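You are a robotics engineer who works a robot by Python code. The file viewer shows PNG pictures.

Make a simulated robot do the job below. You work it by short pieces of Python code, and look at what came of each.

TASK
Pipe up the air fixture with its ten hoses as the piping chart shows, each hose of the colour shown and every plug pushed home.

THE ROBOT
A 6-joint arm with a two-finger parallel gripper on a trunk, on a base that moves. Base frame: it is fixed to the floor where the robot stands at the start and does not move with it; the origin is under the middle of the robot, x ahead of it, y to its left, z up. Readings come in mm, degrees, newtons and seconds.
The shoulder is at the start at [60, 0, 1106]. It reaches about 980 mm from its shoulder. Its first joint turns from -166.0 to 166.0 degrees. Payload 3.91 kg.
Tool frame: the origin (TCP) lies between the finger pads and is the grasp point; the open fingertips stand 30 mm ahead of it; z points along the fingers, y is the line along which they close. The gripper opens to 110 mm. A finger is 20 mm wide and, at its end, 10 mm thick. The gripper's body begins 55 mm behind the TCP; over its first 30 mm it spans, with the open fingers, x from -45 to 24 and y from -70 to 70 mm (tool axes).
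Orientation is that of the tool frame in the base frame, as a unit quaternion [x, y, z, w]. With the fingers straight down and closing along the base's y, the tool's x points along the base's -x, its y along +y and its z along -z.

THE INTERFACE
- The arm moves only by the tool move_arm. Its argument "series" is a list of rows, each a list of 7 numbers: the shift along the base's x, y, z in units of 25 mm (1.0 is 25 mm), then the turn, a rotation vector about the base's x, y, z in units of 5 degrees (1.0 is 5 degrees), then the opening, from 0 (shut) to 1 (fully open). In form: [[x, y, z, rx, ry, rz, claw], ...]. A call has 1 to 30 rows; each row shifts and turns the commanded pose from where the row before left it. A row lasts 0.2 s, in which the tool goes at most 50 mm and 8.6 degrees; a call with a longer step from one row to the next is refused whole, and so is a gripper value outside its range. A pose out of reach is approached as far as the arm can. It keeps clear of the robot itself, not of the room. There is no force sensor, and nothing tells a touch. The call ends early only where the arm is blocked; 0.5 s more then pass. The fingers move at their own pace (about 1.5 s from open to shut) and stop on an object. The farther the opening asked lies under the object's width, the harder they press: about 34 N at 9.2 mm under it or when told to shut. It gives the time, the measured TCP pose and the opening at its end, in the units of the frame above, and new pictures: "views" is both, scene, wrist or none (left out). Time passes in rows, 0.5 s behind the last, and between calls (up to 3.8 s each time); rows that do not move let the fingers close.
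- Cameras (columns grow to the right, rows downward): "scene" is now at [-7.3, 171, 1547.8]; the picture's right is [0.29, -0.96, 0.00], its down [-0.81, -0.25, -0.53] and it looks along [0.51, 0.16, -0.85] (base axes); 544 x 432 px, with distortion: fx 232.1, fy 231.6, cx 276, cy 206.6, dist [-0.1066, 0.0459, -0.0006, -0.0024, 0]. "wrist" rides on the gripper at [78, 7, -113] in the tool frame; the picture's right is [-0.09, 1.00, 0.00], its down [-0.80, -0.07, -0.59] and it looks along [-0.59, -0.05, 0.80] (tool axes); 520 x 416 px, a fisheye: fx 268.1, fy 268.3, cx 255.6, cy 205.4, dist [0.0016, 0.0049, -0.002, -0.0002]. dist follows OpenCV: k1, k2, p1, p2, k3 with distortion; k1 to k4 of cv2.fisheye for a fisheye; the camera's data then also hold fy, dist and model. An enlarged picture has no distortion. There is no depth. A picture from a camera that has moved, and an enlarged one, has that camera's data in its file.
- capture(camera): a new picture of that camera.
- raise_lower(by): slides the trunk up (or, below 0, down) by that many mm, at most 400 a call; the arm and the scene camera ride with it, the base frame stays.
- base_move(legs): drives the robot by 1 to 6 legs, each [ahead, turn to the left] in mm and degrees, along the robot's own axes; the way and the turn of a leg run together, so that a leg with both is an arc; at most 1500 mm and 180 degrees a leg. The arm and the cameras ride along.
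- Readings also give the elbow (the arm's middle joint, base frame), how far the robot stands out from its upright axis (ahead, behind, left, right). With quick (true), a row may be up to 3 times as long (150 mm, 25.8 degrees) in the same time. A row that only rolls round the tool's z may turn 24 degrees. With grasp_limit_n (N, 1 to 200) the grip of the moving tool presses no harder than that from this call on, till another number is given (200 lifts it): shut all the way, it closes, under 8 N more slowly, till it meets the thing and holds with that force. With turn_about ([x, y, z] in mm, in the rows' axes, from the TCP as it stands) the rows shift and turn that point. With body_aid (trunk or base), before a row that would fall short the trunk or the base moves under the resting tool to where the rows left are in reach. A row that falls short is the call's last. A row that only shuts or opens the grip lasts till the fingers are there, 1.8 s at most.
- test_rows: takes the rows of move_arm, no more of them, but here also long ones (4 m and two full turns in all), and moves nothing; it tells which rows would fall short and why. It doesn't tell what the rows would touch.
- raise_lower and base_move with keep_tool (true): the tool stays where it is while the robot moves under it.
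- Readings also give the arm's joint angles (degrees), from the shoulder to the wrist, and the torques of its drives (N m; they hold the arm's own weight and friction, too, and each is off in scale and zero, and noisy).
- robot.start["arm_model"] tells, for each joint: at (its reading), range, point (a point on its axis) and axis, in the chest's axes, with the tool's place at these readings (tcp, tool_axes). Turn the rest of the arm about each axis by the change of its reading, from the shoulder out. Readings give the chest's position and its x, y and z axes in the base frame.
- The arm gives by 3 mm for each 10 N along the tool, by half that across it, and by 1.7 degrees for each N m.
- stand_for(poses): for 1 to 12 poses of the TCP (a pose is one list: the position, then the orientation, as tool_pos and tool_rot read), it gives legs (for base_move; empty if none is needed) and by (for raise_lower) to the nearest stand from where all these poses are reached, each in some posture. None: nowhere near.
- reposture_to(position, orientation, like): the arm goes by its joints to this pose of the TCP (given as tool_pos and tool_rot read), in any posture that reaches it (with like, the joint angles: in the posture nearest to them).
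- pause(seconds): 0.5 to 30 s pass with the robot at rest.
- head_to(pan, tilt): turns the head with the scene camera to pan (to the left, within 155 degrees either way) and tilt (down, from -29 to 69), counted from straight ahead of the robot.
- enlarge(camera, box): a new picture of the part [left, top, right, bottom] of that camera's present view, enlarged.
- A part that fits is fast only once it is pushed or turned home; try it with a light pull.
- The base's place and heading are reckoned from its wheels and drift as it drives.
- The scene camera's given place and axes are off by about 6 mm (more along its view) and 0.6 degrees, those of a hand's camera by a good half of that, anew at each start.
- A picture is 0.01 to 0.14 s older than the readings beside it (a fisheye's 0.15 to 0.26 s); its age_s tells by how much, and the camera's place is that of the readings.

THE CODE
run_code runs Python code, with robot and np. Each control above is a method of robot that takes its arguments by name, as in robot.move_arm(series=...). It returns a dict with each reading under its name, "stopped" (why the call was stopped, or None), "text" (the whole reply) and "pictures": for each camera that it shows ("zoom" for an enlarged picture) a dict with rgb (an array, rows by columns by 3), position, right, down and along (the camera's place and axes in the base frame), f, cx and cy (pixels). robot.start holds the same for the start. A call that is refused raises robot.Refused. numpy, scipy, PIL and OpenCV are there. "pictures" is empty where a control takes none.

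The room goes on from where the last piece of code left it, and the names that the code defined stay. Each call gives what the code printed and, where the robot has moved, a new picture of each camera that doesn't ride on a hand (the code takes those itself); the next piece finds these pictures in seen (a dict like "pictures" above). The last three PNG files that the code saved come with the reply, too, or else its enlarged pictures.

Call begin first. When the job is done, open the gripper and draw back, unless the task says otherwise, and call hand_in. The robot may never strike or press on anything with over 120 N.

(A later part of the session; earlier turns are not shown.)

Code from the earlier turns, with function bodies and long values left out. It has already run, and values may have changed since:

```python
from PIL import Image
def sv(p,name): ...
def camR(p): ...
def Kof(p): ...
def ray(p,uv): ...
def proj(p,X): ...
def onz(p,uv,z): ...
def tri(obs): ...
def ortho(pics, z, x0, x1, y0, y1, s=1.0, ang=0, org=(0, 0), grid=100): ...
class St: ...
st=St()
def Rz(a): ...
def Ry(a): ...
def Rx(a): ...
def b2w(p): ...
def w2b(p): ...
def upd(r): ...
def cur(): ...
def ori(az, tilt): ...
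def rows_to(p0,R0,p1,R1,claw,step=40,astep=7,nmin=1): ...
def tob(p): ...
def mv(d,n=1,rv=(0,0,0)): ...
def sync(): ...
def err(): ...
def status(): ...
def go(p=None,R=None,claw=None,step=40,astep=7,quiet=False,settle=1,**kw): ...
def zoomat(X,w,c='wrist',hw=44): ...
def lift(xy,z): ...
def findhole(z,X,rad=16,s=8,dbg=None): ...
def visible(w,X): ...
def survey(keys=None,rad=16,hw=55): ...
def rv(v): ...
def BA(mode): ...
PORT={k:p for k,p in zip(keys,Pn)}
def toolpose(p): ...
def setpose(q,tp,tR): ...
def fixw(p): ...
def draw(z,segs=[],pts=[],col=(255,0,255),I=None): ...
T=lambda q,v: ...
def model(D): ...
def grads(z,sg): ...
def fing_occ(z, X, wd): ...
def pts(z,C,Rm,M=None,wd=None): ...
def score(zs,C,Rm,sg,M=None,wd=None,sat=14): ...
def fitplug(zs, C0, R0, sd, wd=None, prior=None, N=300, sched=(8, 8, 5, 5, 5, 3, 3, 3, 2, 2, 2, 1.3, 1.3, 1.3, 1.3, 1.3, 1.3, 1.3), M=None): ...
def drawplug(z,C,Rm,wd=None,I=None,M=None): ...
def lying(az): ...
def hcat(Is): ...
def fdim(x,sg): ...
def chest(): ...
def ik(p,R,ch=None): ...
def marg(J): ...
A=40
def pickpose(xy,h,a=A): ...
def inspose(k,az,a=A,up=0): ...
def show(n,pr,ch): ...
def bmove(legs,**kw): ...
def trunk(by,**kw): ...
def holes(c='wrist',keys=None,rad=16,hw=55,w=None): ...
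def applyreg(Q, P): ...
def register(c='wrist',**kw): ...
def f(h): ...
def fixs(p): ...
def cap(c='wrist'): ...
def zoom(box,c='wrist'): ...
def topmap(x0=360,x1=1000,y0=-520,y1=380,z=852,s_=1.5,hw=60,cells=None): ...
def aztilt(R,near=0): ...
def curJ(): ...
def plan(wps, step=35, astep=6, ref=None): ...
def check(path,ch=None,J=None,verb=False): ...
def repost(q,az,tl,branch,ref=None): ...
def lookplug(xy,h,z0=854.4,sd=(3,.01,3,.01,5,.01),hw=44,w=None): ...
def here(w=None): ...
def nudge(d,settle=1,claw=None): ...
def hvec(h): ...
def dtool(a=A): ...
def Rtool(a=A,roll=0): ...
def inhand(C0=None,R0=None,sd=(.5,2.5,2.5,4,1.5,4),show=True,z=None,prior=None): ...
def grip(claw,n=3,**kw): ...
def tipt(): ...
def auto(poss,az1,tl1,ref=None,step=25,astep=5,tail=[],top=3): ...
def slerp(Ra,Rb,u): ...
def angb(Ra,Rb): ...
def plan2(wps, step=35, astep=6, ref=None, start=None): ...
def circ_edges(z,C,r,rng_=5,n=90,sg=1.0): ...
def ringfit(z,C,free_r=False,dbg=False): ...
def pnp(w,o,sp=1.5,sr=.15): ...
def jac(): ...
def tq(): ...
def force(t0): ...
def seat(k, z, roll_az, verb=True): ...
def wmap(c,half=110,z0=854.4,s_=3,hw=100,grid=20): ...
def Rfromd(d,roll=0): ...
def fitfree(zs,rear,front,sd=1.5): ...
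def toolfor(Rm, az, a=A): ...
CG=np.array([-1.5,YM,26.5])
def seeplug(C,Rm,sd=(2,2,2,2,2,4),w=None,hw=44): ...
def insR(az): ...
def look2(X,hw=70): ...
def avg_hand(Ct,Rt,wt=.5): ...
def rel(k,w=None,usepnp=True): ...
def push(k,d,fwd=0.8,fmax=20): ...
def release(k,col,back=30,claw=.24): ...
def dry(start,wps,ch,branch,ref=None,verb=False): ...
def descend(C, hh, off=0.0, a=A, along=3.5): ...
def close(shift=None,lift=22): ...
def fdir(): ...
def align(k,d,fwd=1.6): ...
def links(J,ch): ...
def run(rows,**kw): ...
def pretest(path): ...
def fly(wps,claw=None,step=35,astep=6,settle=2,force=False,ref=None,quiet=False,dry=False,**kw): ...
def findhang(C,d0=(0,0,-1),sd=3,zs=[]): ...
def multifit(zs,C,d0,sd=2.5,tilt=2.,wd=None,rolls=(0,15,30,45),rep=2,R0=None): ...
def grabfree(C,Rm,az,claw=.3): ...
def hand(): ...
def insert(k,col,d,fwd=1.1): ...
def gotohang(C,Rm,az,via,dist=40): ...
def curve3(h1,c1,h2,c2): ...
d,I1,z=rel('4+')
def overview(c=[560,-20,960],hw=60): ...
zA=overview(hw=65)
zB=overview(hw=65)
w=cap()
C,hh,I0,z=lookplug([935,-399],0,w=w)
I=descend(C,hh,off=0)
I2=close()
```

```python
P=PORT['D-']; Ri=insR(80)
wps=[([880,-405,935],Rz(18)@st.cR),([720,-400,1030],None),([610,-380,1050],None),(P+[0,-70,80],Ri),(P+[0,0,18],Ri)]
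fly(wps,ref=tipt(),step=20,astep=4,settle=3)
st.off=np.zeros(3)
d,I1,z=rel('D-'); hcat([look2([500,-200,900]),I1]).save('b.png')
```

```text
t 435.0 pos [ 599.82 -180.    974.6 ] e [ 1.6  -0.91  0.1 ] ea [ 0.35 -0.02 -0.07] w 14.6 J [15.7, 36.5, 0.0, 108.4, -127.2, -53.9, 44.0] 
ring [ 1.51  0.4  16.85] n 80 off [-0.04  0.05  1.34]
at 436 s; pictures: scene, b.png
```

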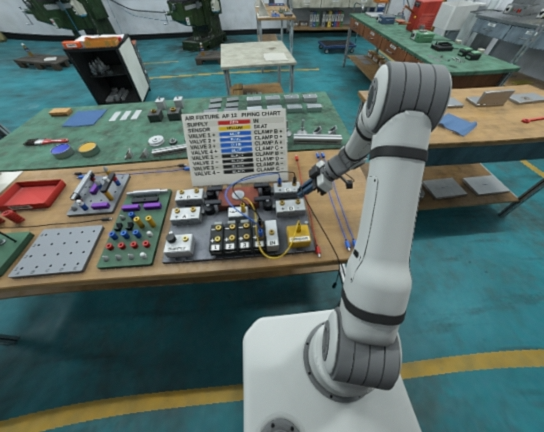

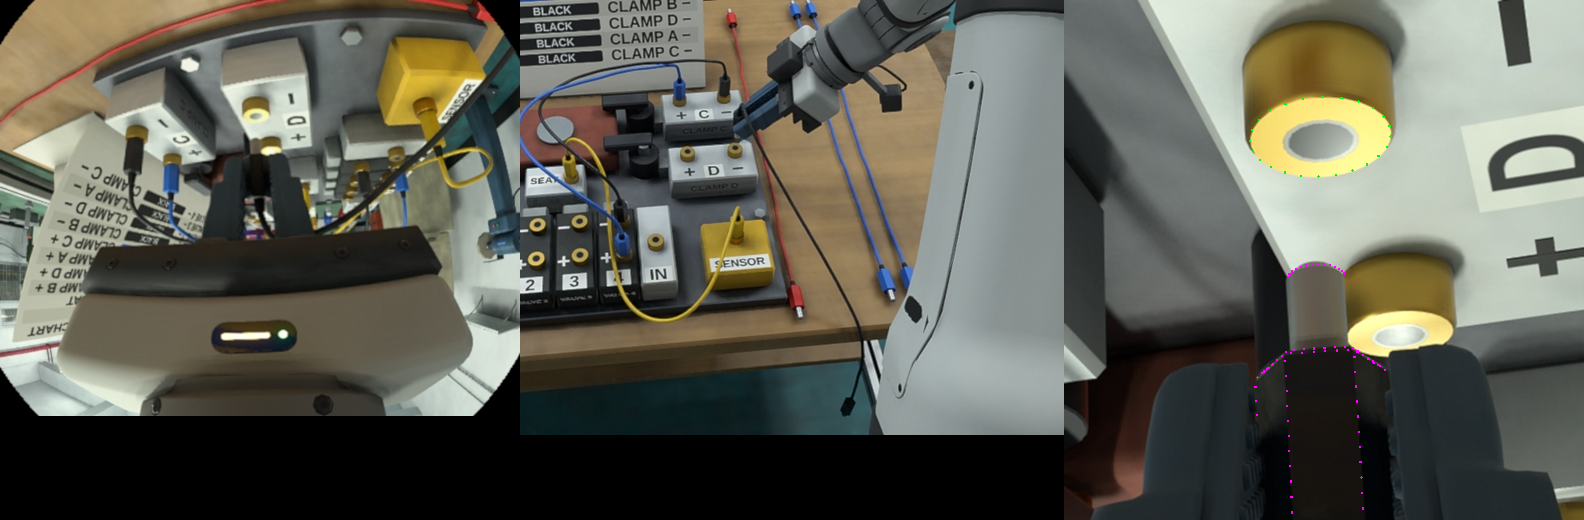

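```python
insert('D-','black',d).save('a.png')
go(st.cp+[10,-60,45],settle=1)
fly([([560,-380,1180],60,25)])
s=cap('scene'); za=zoomat([355,-260,660],s,'scene',hw=35)
bmove([[-150,0]])
register('scene',rad=14,hw=45)
repost([310,-350,1280],0,15,0)
trunk(-330)
upd(robot.head_to(pan=-10,tilt=38))
s=cap('scene'); zb=zoomat([355,-260,660],s,'scene',hw=35)
hcat([Image.fromarray(za['rgb']),Image.fromarray(zb['rgb'])]).save('b.png')
```

```text
ring [-2.33  0.51  5.61] n 76 off [0.66 0.42 1.26]
ring [0.34 1.53 5.35] n 80 off [-0.3   1.06  0.74]
0 cmd z -2.1 meas [ 1.24 -0.18 -2.09] F [ 0.53 -0.14 -0.69]
1 cmd z -5.1 meas [ 0.69  1.32 -4.72] F [-1.42 -0.11  0.79]
2 cmd z -8.1 meas [ 1.01  1.17 -7.11] F [-2.02  2.07  2.73]
3 cmd z -11.1 meas [ 0.81  0.85 -8.14] F [-1.34  0.74  6.3 ]
4 cmd z -14.1 meas [-0.29  1.36 -8.41] F [-1.25  1.32  9.03]
5 cmd z -17.1 meas [  0.49   0.75 -11.51] F [0.28 0.74 9.61]
6 cmd z -20.1 meas [  1.08   1.17 -14.17] F [-0.26  1.59 11.78]
7 cmd z -23.1 meas [  1.35   1.85 -14.02] F [-0.42  2.81 19.8 ]
8 cmd z -26.1 meas [  0.5    1.38 -13.78] F [-0.21  1.77 26.15]
in-hole forward offset 1.32 depth -13.9
t 448.4 pos [ 605.54 -256.82 1010.1 ] e [ 0.82 -0.51 -0.81] ea [-0.28  0.02 -0.03] w 26.5 J [23.4, 35.9, 0.0, 101.4, -135.2, -62.3, 47.2] 
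t 450.6 pos [ 556.81 -395.61 1201.7 ] e [ 3.92 -1.51  0.91] ea [-0.04 -0.11 -0.09] w 26.5 J [34.7, 19.0, 0.0, 91.1, -154.0, -73.9, 76.6] 
chest [-123.29 -162.2  1112.2    -0.68]
t 453.0 pos [ 410.28 -394.95 1201.4 ] e [0. 0. 0.] ea [0. 0. 0.] w 26.5 J [34.8, 19.0, 0.0, 91.0, -154.1, -74.1, 76.6] 
reg n 13 shift [ 2.11 -0.96] ang -0.07 res 0.15
want [ 31.  -7. 105.   8.  69. -33.]
t 459.0 pos [ 298.65 -350.33 1302.  ] e [ 0.56  0.57 -1.21] ea [ 0.18  0.01 -0.03] w 26.5 J [30.6, -6.8, 0.0, 104.7, 8.4, 69.5, -33.2] 
chest [-123.43 -163.23  782.7    -0.61]
t 464.0 pos [ 297.56 -351.57  973.5 ] e [0. 0. 0.] ea [0. 0. 0.] w 26.5 J [30.5, -6.7, 0.0, 104.6, 8.3, 69.5, -33.2]
at 465 s; pictures: scene, a.png, b.png
```

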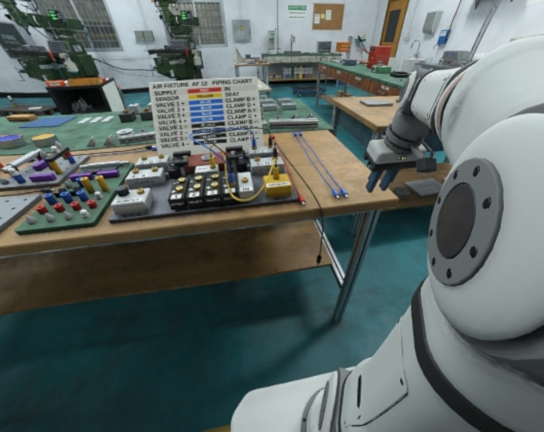

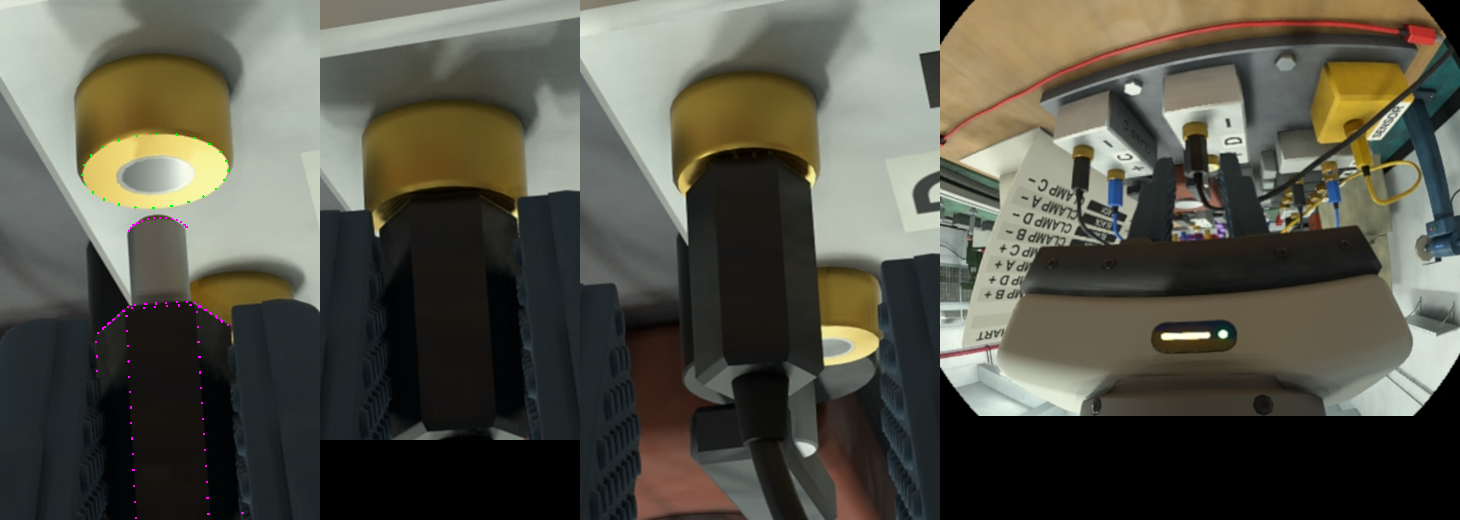

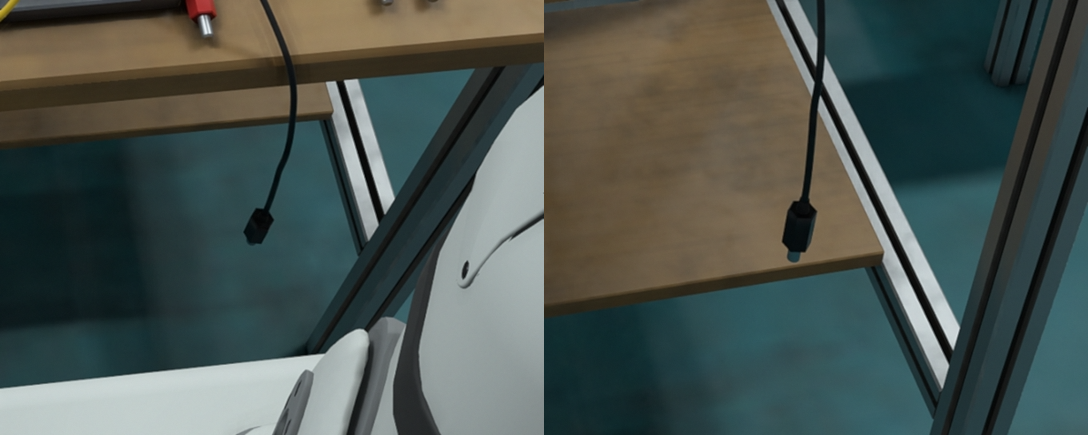

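```python
a=tri([(za,(262,217)),(zb,(259,210))]); b=tri([(za,(254,237)),(zb,(252,245))]); print(a,b)
C,Rm=multifit([za,zb],(a[0]+b[0])/2,b[0]-a[0],sd=1.2,tilt=3,rep=1)
def tryhang(C,Rm,dist=30):
    va=np.degrees(np.arctan2(Rm[1,0],Rm[0,0]))%30
    for az in np.arange(va-60,75,30):
        Rg=toolfor(Rm,az,A); s=ik(C+Rg@dtool(130)*dist-Rg@CG,Rg); print(round(az),s[0].round(0),round(marg(s[0])))
tryhang(C,Rm)
```

```text
(array([ 350.67, -253.04,  667.32]), [np.float64(0.5), np.float64(0.5)]) (array([ 345.95, -250.01,  644.96]), [np.float64(0.4), np.float64(0.4)])
[0.59, 0.59, 0.58, 0.54]
plug [ 348.45 -251.41  657.7 ] d [-0.01  0.03 -1.  ] vertex az 16.0 s 0.59
-44 [  -7.   11.  147. -100.   28.  144.] 0
-14 [  11.    7.  154.  180.   20. -177.] -16
16 [  30.   11.  148.  104.   30. -144.] -1
46 [  37.   20.  134.   66.   46. -139.] 13
at 465 s; pictures: none, as the robot has not moved
```

```python
trunk(-130,keep_tool=True)
tryhang(C,Rm)
C,Rm=gotohang(C,Rm,16,[[305,-360,800]],dist=30)
```

```text
chest [-124.75 -163.47  654.3    -0.61]
t 468.1 pos [ 298.04 -350.25  973.1 ] e [0. 0. 0.] ea [0. 0. 0.] w 26.5 J [30.5, -4.2, 0.0, 82.0, 7.8, 89.4, -30.3] 
-44 [ -7.  -8. 139. -55.  35.  93.] 7
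-14 [ 11. -14. 145.   0.  10.   3.] 1
16 [ 30.  -8. 140.  60.  34. -93.] 7
46 [  37.    4.  128.   51.   57. -115.] 19
t 471.2 pos [ 303.1 -268.7  676.1] e [ 0.45 -2.48 -1.06] ea [-0.32  0.27 -0.25] w 44.6 J [30.1, -7.4, 0.0, 139.9, 59.2, 33.9, -92.6] 
[0.54, 0.54, 0.54, 0.54, 0.54]
plug [ 353.15 -250.21  655.63] d [-0.02  0.04 -1.  ] vertex az 19.2 s 0.54
at 471 s; pictures: scene, a.png
```

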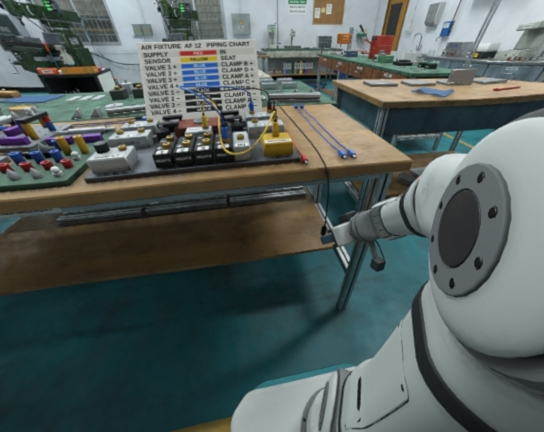

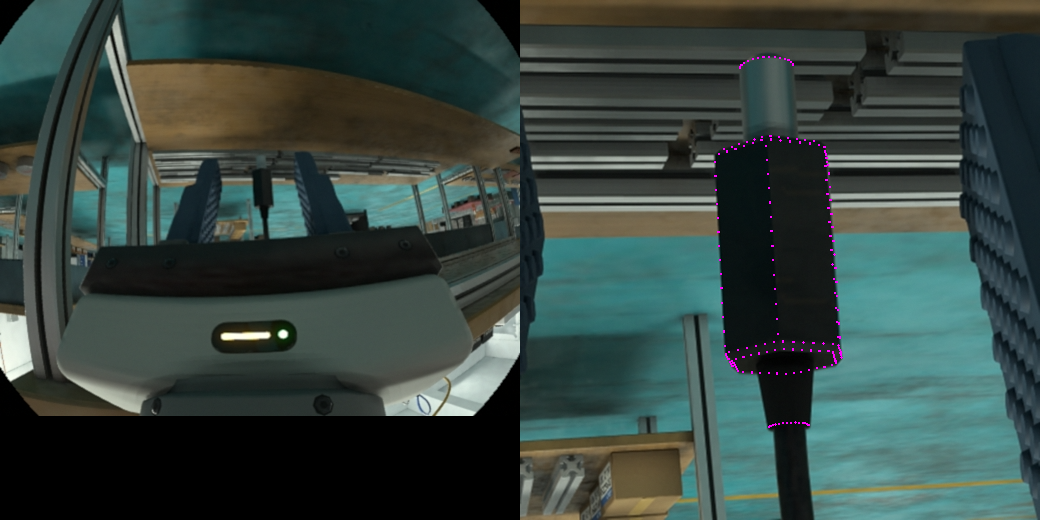

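```python
grabfree(C,Rm,19).save('b.png')
fly([([320,-285,760],st.cR)],ref=tipt(),step=25)
trunk(200)
P=PORT['2-']; Ri=insR(-10)
fly([([305,-250,1040],None),([300,-50,1060],None),([355,115,1020],Ri),(P+[-35,5,35],Ri),(P+[0,0,18],Ri)],ref=tipt(),step=22,astep=4,settle=3)
st.off=np.zeros(3)
d,I1,z=rel('2-'); hcat([look2([530,0,960]),I1]).save('a.png')
```

```text
plug [ 351.59 -250.23  655.15] d [ 0.02  0.06 -1.  ] s 0.48 | tool [-19.41   1.95  41.95] a 37.7 side 0.4
plug [ 352.63 -250.8   655.09] d [-0.02  0.04 -1.  ] s 0.53 | tool [-0.08 -0.02 27.92] a 40.1 side -0.1
[ 0.1  -0.85 -2.04]
[0.44, 0.44, 0.43, 0.42]
plug [ 351.43 -250.75  655.45] d [-0.    0.03 -1.  ] vertex az 19.5 s 0.44
in hand [-0.96  1.01 25.32] along/below 2.8 -3.6 a 39.2 side -0.4 w 12.7
t 476.6 pos [ 304.03 -294.08  806.3 ] e [-0.69 -1.04  0.67] ea [-0.07  0.14  0.04] w 12.7 J [35.2, -13.5, 0.0, 122.9, 41.3, 54.6, -73.8] 
chest [-124.46 -162.82  852.1    -0.61]
t 480.3 pos [ 303.77 -293.9  1006.9 ] e [0. 0. 0.] ea [0. 0. 0.] w 12.7 J [35.1, -13.6, 0.0, 122.8, 41.2, 54.7, -73.6] 
[ 301. -286. 1023.] [ 34. -15. 122.  40.  56. -70.]
[ 298. -279. 1038.] [ 33. -17. 121.  38.  56. -65.]
[ 295. -271. 1054.] [ 32. -19. 119.  36.  57. -61.]
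[ 292. -264. 1070.] [ 30. -20. 118.  34.  58. -57.]
[ 289. -256. 1086.] [ 29. -21. 116.  32.  59. -53.]
[ 288. -236. 1088.] [ 24. -23. 117.  29.  57. -46.]
[ 288. -215. 1090.] [ 19. -25. 118.  25.  55. -39.]
[ 287. -195. 1092.] [ 14. -26. 118.  21.  53. -31.]
[ 287. -175. 1094.] [  8. -27. 119.  16.  51. -23.]
[ 286. -154. 1096.] [  2. -27. 119.  10.  50. -13.]
[ 285. -134. 1098.] [ -4. -27. 118.   4.  50.  -4.]
[ 285. -113. 1100.] [-10. -27. 118.  -2.  50.   6.]
[ 284.  -93. 1102.] [-16. -26. 117.  -8.  51.  15.]
[ 284.  -72. 1104.] [-21. -25. 116. -13.  52.  24.]
[ 283.  -52. 1106.] [-26. -24. 115. -18.  54.  31.]
[ 289.  -33. 1101.] [-30. -22. 114. -22.  54.  38.]
[ 295.  -15. 1097.] [-34. -19. 113. -25.  55.  44.]
[ 302.    4. 1092.] [-37. -17. 112. -28.  55.  49.]
[ 308.   23. 1088.] [-39. -14. 111. -30.  56.  53.]
[ 314.   42. 1084.] [-41. -12. 109. -32.  57.  58.]
[ 320.   61. 1079.] [-43.  -9. 107. -34.  58.  61.]
[ 326.   79. 1075.] [-45.  -6. 105. -35.  59.  65.]
[ 332.   98. 1070.] [-47.  -3. 103. -36.  60.  68.]
[ 338.  117. 1066.] [-48.  -0. 100. -37.  62.  71.]
[ 356.  114. 1055.] [-46.   1. 100. -37.  59.  70.]
[ 373.  110. 1044.] [-44.   3. 100. -37.  57.  69.]
[ 390.  107. 1034.] [-42.   5. 100. -37.  55.  68.]
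[ 407.  104. 1023.] [-41.   6.  99. -37.  53.  67.]
[ 425.  101. 1012.] [-39.   8.  99. -37.  51.  67.]
[ 442.   97. 1002.] [-37.  10.  98. -37.  49.  66.]
[459.  94. 991.] [-36.  12.  97. -37.  47.  65.]
[476.  92. 983.] [-34.  14.  95. -37.  46.  64.]
[494.  89. 974.] [-33.  16.  94. -37.  45.  63.]
Traceback (most recent call last):
  File "code93", line 6, in <module>
    fly([([305,-250,1040],None),([300,-50,1060],None),([355,115,1020],Ri),(P+[-35,5,35],Ri),(P+[0,0,18],Ri)],ref=tipt(),step=22,astep=4,settle=3)
    ~~~^^^^^^^^^^^^^^^^^^^^^^^^^^^^^^^^^^^^^^^^^^^^^^^^^^^^^^^^^^^^^^^^^^^^^^^^^^^^^^^^^^^^^^^^^^^^^^^^^^^^^^^^^^^^^^^^^^^^^^^^^^^^^^^^^^^^^^^^^^
  File "code67", line 7, in fly
    check(path,verb=True); raise Exception('path check %s %s'%(c,t))
                           ^^^^^^^^^^^^^^^^^^^^^^^^^^^^^^^^^^^^^^^^^
Exception: path check (-12, 10, array([-33.,  16.,  94., -37.,  45.,  63.])) would fall short: row 7, 8, 9, 10, 11, 12, 13, 14, 15, 16, 17, 18, 19, 20, 21, 22 (row 7: the arm would meet the robot's body; short by 19.0 mm and 1.0 degrees; another posture of the arm reaches the last pose; with body_aid the robot looks for a place from which the rows are in reach)
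at 480 s; pictures: scene, b.png
```

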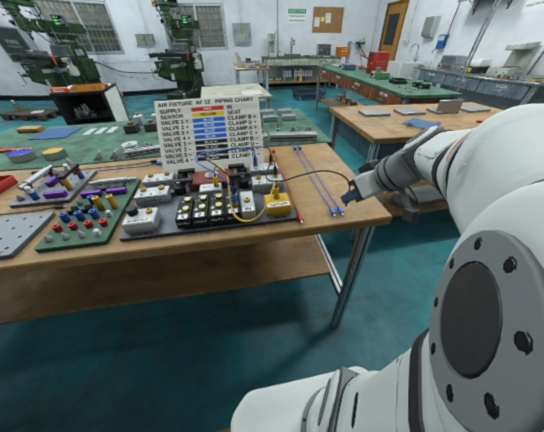

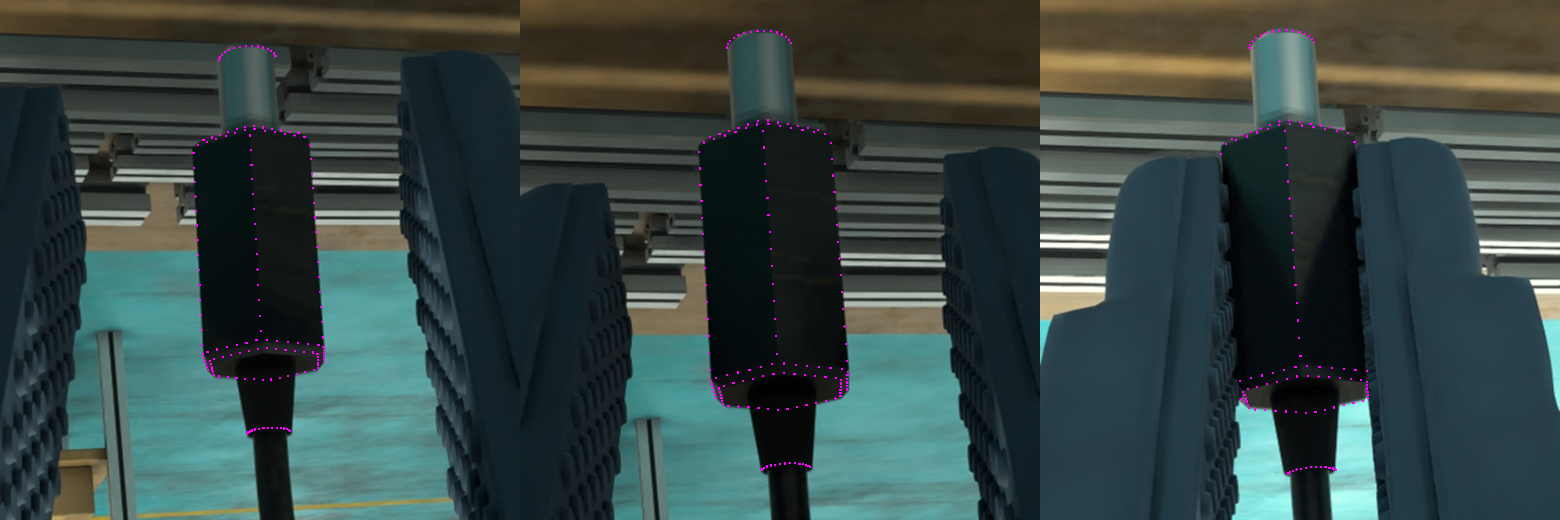

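```python
fly([([385,-260,1060],None),([392,-80,1110],None),([390,110,1030],Ri),(P+[-35,5,35],Ri),(P+[0,0,18],Ri)],ref=tipt(),step=22,astep=4,settle=3)
st.off=np.zeros(3)
Ct,Rt,I2,z=inhand(st.Ct,st.Rt,sd=(.3,1,1,1,.5,2),prior=[9,9,9,2,2,9])
d,I1,z=rel('2-'); hcat([look2([530,0,960]),I1]).save('a.png')
```

```text
t 488.1 pos [497.33  91.08 974.4 ] e [3.33 2.03 0.24] ea [-0.31 -0.1   0.22] w 12.7 J [-33.2, 16.9, 0.0, 93.2, -36.9, 45.0, 63.2] 
in hand [-1.38  0.48 26.16] along/below 3.2 -2.7 a 39.1 side 0.8 roll -27.8 s 0.42 w 12.7
ring [-0.68  2.15 17.31] n 81 off [ 2.85 -0.59  1.07]
pnp ['1+', '3+', '2+', '2-'] [-3.53  0.68 -0.71 -0.03 -0.03  0.18] 0.7
   by pnp [-1.33  2.27 17.68]
at 488 s; pictures: scene, a.png
```

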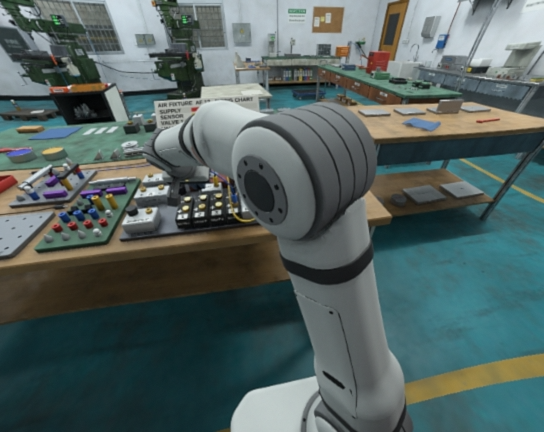

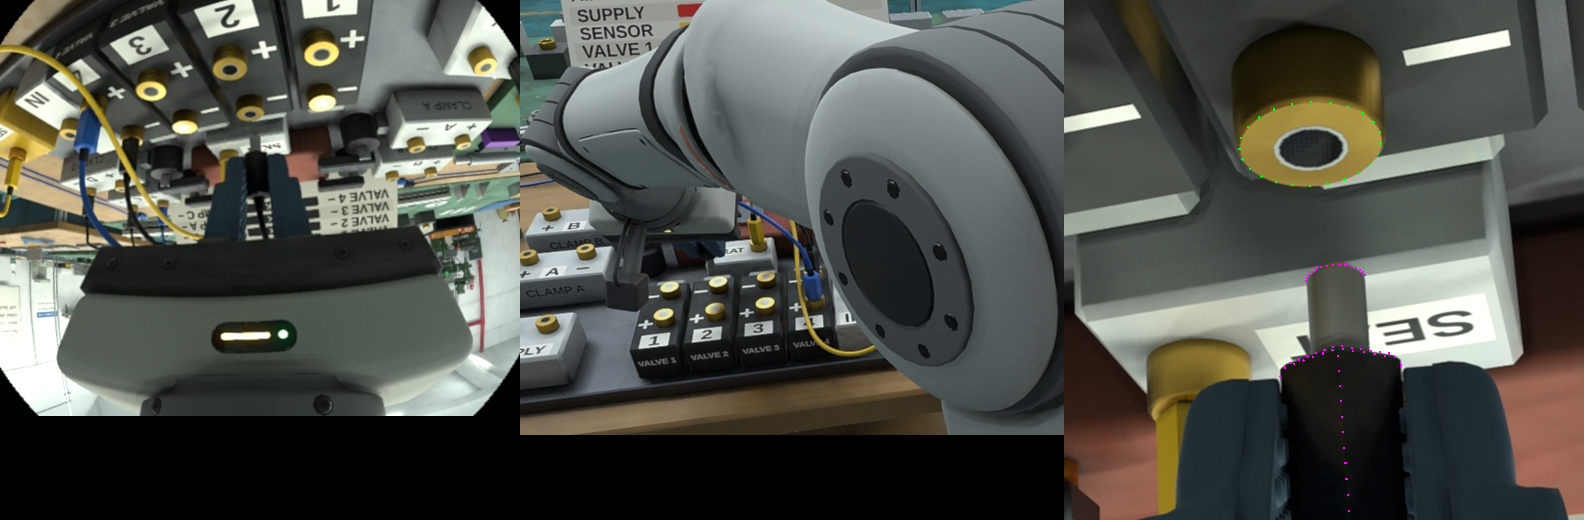

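```python
insert('2-','black',d,fwd=.5).save('a.png')
go(st.cp-fdir()*90+[0,0,30],settle=1)
fly([([400,-100,1120],None),([370,-350,1120],10,15)])
zA=overview(hw=65)
trunk(265)
bmove([[145,0]])
upd(robot.head_to(pan=-5,tilt=50))
register('scene',rad=14,hw=45)
zB=overview(hw=65)
hcat([Image.fromarray(zA['rgb']),Image.fromarray(zB['rgb'])]).resize((1632,652),Image.BICUBIC).save('b.png')
```

```text
ring [ 0.16 -1.48  4.89] n 65 off [ 2.92 -0.98  0.92]
pnp ['1-', '1+', '3-', '3+', '2+', '2-'] [-3.78  1.08 -0.48 -0.03 -0.03  0.11] 2.2
   by pnp [-0.67 -1.37  5.34]
0 cmd z -1.8 meas [-0.35  0.35 -1.79] F [ 0.71  1.36 -1.91]
1 cmd z -4.8 meas [ 0.18  0.12 -4.02] F [0.87 0.29 2.56]
2 cmd z -7.8 meas [-0.7  -0.1  -6.02] F [ 0.38 -2.13  2.61]
3 cmd z -10.8 meas [-0.48  0.97 -8.52] F [ 1.77 -1.3   6.32]
4 cmd z -13.8 meas [ 0.06  0.44 -8.69] F [ 2.25 -1.46  9.85]
5 cmd z -16.8 meas [-0.53 -0.7  -9.22] F [ 1.74 -1.35 13.2 ]
6 cmd z -19.8 meas [  0.88   0.11 -13.31] F [ 1.16 -1.8  10.69]
7 cmd z -22.8 meas [ -0.08   0.29 -13.53] F [ 0.61 -1.3  15.  ]
8 cmd z -25.8 meas [ -0.14   0.36 -13.6 ] F [ 1.3   0.83 21.17]
in-hole forward offset -0.17 depth -13.6
t 498.5 pos [389.99 107.   995.5 ] e [ 0.78  0.72 -0.5 ] ea [-0.15  0.13  0.26] w 26.9 J [-42.5, 5.6, 0.0, 104.5, -39.8, 50.4, 72.4] 
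t 502.2 pos [ 357.26 -352.96 1144.6 ] e [-1.16 -0.    1.39] ea [-0.24 -0.21  0.27] w 26.9 J [27.6, 3.0, 0.0, 78.5, 9.2, 86.6, -38.2] 
chest [-124.55 -162.8  1115.7    -0.61]
t 506.6 pos [ 358.37 -353.07 1408.9 ] e [0. 0. 0.] ea [0. 0. 0.] w 26.9 J [27.5, 3.1, 0.0, 78.1, 9.1, 86.8, -37.9] 
chest [  18.67 -163.57 1115.1    -0.77]
t 509.1 pos [ 501.98 -354.69 1408.7 ] e [0. 0. 0.] ea [0. 0. 0.] w 26.9 J [27.5, 3.1, 0.0, 78.1, 9.1, 86.8, -37.9] 
reg n 12 shift [-0.12 -1.79] ang -0.17 res 0.12
at 510 s; pictures: scene, a.png, b.png
```

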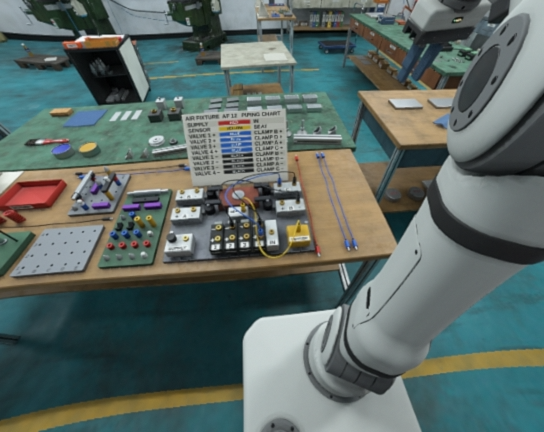

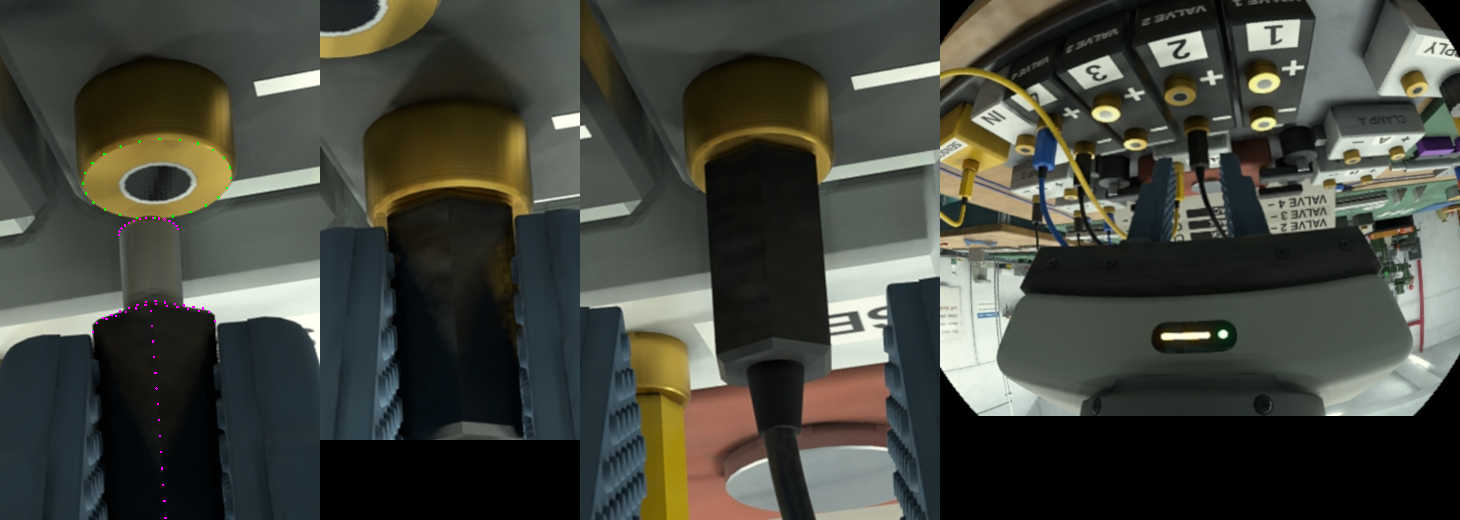

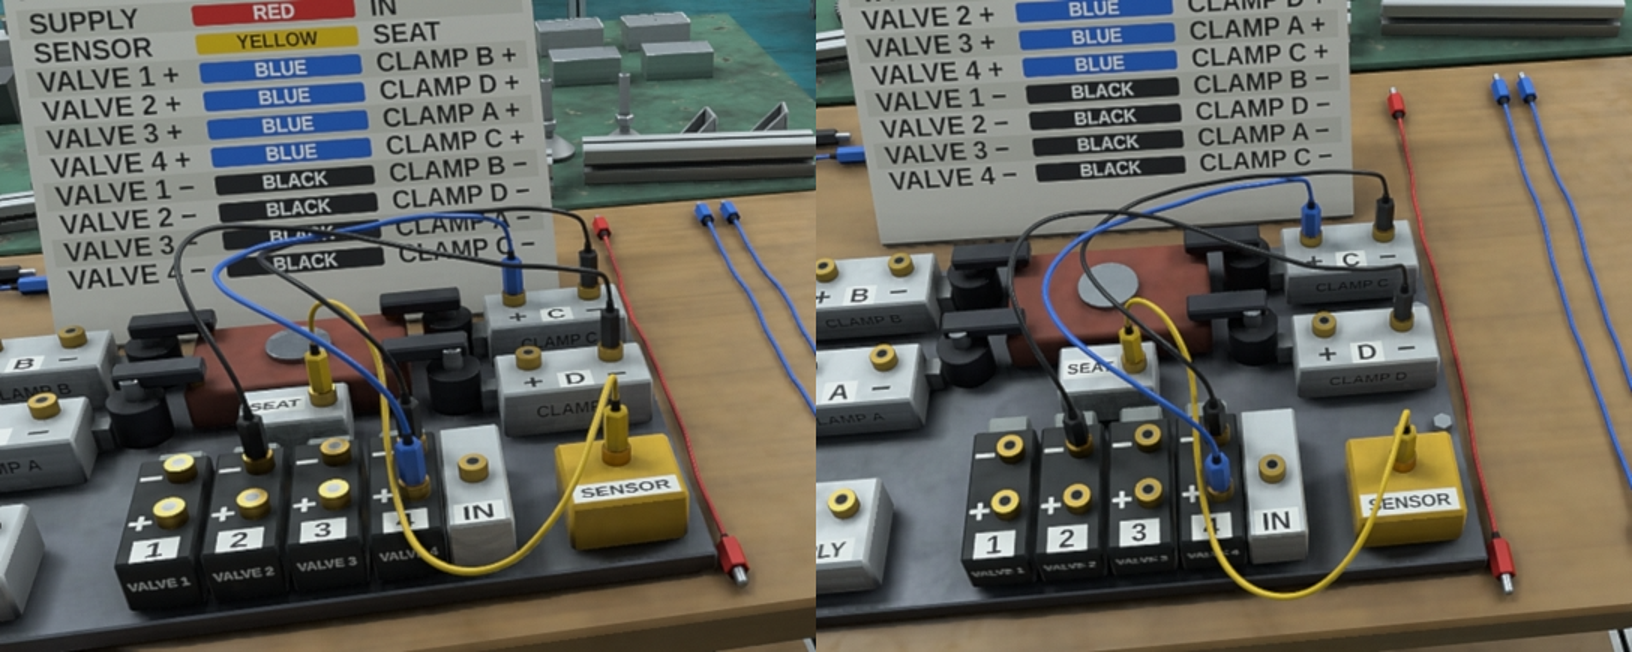

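```python
repost([790,-350,1170],180,-40,1)
fly([([900,-320,980],180,-50),([936,-317,905],180,-50)],claw=.235,settle=4)
w=cap(); C,hh,I0,z=lookplug([935,-317],0,w=w)
assert abs(C[1]+317)<6
I=descend(C,hh,off=3.8); I2=close(); hcat([I0,I,I2]).save('a.png')
P=PORT['D+']; Ri=insR(48)
wps=[([880,-325,935],Rz(18)@st.cR),([720,-330,1030],None),([570,-280,1050],None),([535,-175,1010],Ri),(P+[-42,-30,25],Ri),(P+[0,0,16],Ri)]
fly(wps,ref=tipt(),dry=1)
```

```text
want [  17.   30.   80. -159.  -33.  -32.]
t 515.2 pos [ 778.33 -348.69 1192.6 ] e [ 0.51  0.41 -0.47] ea [0.   0.05 0.05] w 26.9 J [17.4, 30.3, 0.0, 79.7, -158.9, -33.2, -31.8] 
t 518.0 pos [ 921.33 -316.29  926.3 ] e [ 1.33 -0.19  0.7 ] ea [-0.1   0.2  -0.05] w 26.9 J [11.8, 65.6, 0.0, 60.4, -117.1, -10.5, -70.7] 
flat fit [ 935.8  -318.7   854.42] -1.8 0.57 free fit [ 935.44 -318.73  855.98] [ 1.   -0.03 -0.02] 0.58 [-0.04  1.55 -0.36  1.15  0.11 -0.03]
flat fit [ 934.69 -317.67  854.62] -1.8 0.56 free fit [ 934.22 -317.66  856.2 ] [ 1.   -0.03 -0.02] 0.56 [-0.    1.59 -0.47  1.01 -0.01  0.33]
corr [-0.55  1.53 -1.7 ]
flat fit [ 935.57 -317.76  854.62] -1.7 0.56 free fit [ 935.42 -317.76  855.  ] [ 1.   -0.03 -0.02] 0.56 [-0.    0.37 -0.15  0.71  0.03  0.24]
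corr [-0.03 -0.23 -5.4 ]
z 855.5748582543288 F [3.56 0.08 0.07]
z 855.601384763264 F [-1.1   1.02  4.54]
flat fit [ 934.78 -318.31  854.29] -1.7 0.56 free fit [ 934.41 -318.34  855.16] [ 1.   -0.03 -0.02] 0.56 [-0.04  0.87 -0.37  0.81  0.08 -0.07]
in tool [-3.27  5.29 30.17]
in hand [-4.01  0.74 30.83] along/below 5.0 2.3 a 39.9 side -0.1 roll -0.3 s 0.54 w 14.4
(15, 15, array([  6.,  29., 125., -90., -31.,  43.])) every row is in reach
at 524 s; pictures: scene, a.png
```

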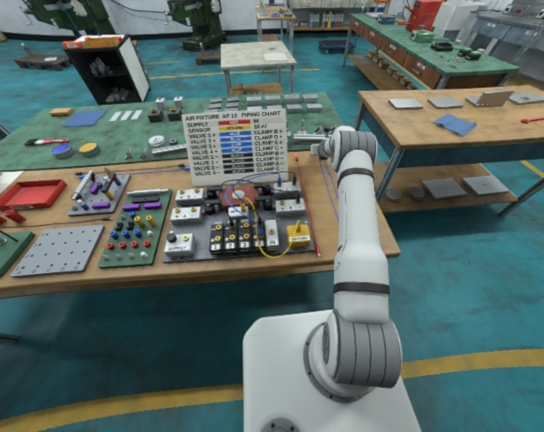

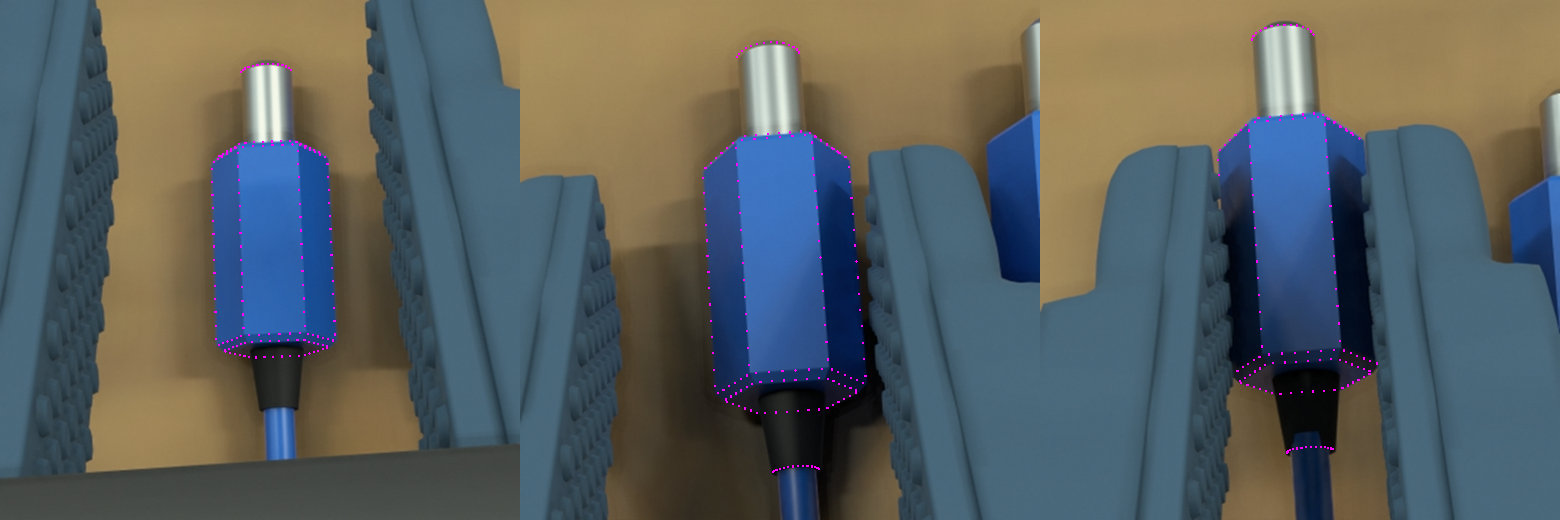

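```python
fly(wps,ref=tipt(),step=20,astep=4,settle=3)
st.off=np.zeros(3)
d,I1,z=rel('D+'); hcat([look2([500,-160,900]),I1]).save('b.png')
```

```text
t 536.4 pos [ 586.39 -114.76  974.6 ] e [-1.3  -0.47  0.37] ea [0.24 0.02 0.15] w 14.4 J [5.9, 28.9, 0.0, 125.3, -89.8, -31.8, 42.8] 
ring [-2.18  0.48 15.13] n 75 off [ 0.52 -0.22  1.58]
at 536 s; pictures: scene, b.png
```

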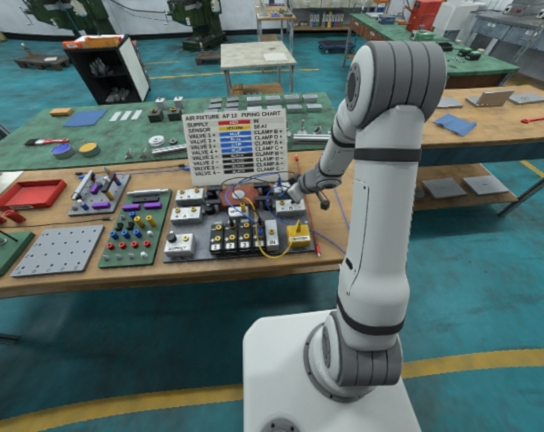

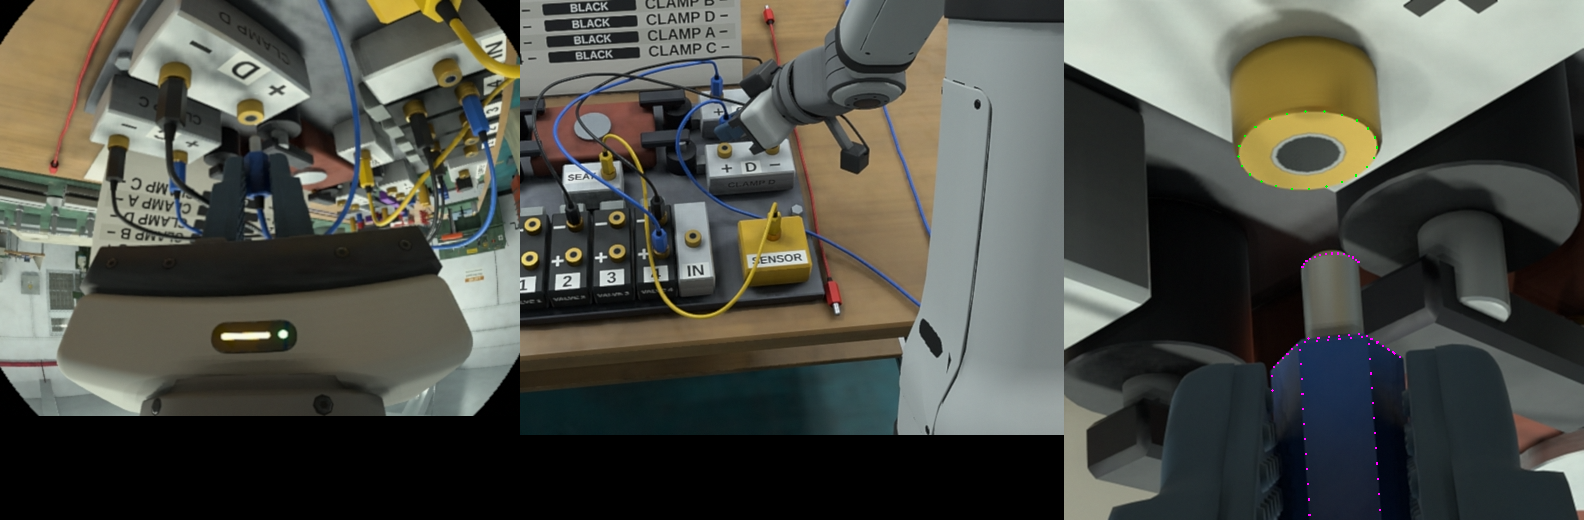

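```python
insert('D+','blue',d).save('a.png')
go(st.cp+[-25,-35,45],settle=0,quiet=True); go(st.cp+[-5,-60,50],settle=1)
fly([([560,-380,1180],60,25)])
bmove([[-150,0]])
register('scene',rad=14,hw=45)
repost([310,-520,1280],0,15,0)
s=cap('scene'); za=zoomat([450,-250,860],s,'scene',hw=55); sv(za,'b.png')
```

```text
ring [ 2.18 -0.29  4.63] n 76 off [ 0.54 -0.01  1.79]
ring [0.46 0.53 6.21] n 72 off [1.23 0.44 1.48]
0 cmd z -2.9 meas [ 0.89  0.81 -1.52] F [-0.13 -1.35  1.77]
1 cmd z -5.9 meas [ 0.7   2.22 -4.21] F [ 1.05 -1.12  3.52]
2 cmd z -8.9 meas [ 1.01  2.17 -5.81] F [-0.19 -0.32  7.47]
3 cmd z -11.9 meas [ 1.2   1.5  -9.51] F [ 3.56 -1.34  6.69]
4 cmd z -14.9 meas [ 1.83  1.81 -9.08] F [ 2.22  0.78 10.5 ]
5 cmd z -17.9 meas [ 1.2   1.25 -9.91] F [ 2.06 -0.1  15.11]
6 cmd z -20.9 meas [  1.45   1.09 -14.85] F [ 0.29 -0.93 14.47]
7 cmd z -23.9 meas [  0.98   1.36 -14.87] F [ 0.68  0.25 20.59]
in-hole forward offset 1.99 depth -14.9
t 548.2 pos [ 544.14 -222.89 1065.3 ] e [-3.39 -0.45  2.95] ea [ 0.21 -0.1   0.01] w 26.4 J [22.0, 16.1, 0.0, 125.7, -116.7, -43.0, 59.2] 
t 550.3 pos [ 551.11 -394.46 1199.1 ] e [-1.78 -0.36 -1.69] ea [-0.03  0.31 -0.1 ] w 26.4 J [34.9, 19.0, 0.0, 91.7, -154.1, -73.8, 76.3] 
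chest [-128.28 -162.79 1114.1    -0.64]
t 552.5 pos [ 401.93 -393.85 1198.4 ] e [0. 0. 0.] ea [0. 0. 0.] w 26.4 J [34.9, 18.9, 0.0, 92.0, -153.9, -73.5, 76.1] 
reg n 11 shift [ 1.49 -0.23] ang -0.06 res 0.13
want [ 48.  10.  86.  12.  74. -51.]
t 557.9 pos [ 297.95 -521.46 1303.7 ] e [-0.14 -0.56  0.49] ea [ 0.08 -0.09 -0.03] w 26.4 J [48.2, 9.7, 0.0, 86.5, 11.9, 74.1, -51.0]
at 558 s; pictures: scene, a.png, b.png
```

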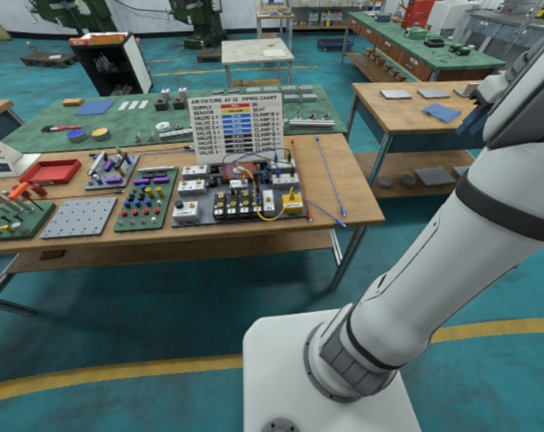

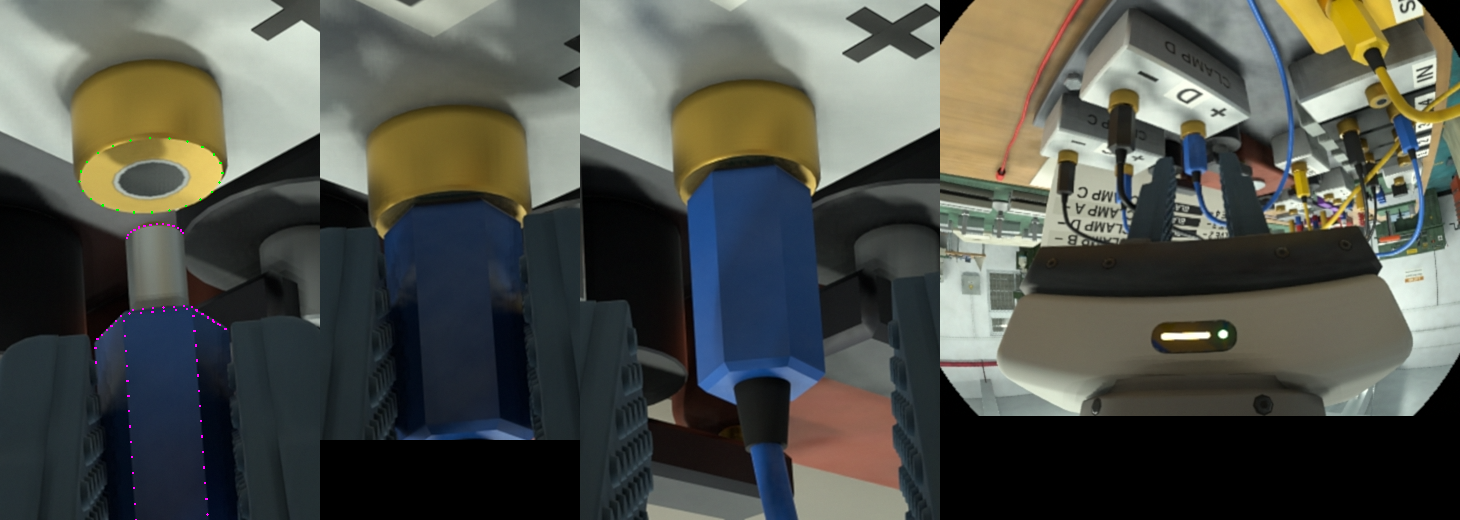

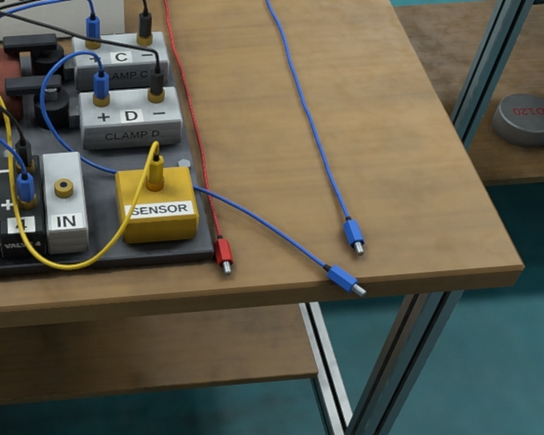

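```python
r_,f_=onz(za,(330,270),854.4),onz(za,(354,286),854.4); C=(r_+f_)/2; hh=np.degrees(np.arctan2(*(f_-r_)[[1,0]])); print(C,hh)
trunk(-130)
fly([([400,-340,1050],None),(C+[0,0,50],hh+180,-50)],claw=.3,settle=4)
w=cap(); C,hh,I0,z=lookplug(C,hh,w=w,sd=(4,.01,4,.01,6,.01)); hcat([Image.fromarray(w['rgb']),I0]).save('a.png')
```

```text
[ 372.15 -308.41  854.4 ] -140.41504439345692
chest [-129.98 -163.45  985.8    -0.57]
t 560.6 pos [ 297.05 -521.3  1173.2 ] e [0. 0. 0.] ea [0. 0. 0.] w 26.4 J [48.2, 9.6, 0.0, 86.7, 11.9, 74.0, -51.1] 
t 564.3 pos [ 386.12 -300.21  926.  ] e [ 1.07 -1.3   1.  ] ea [0.06 0.06 0.12] w 33.6 J [2.9, 38.2, 0.0, 93.7, -31.7, 89.2, -30.7] 
flat fit [ 368.82 -309.09  854.4 ] -142.7 0.5 free fit [ 369.03 -308.9   855.37] [-0.79 -0.61 -0.02] 0.5 [-0.02  0.97 -0.29  0.99  0.15  0.51]
at 564 s; pictures: scene, a.png
```

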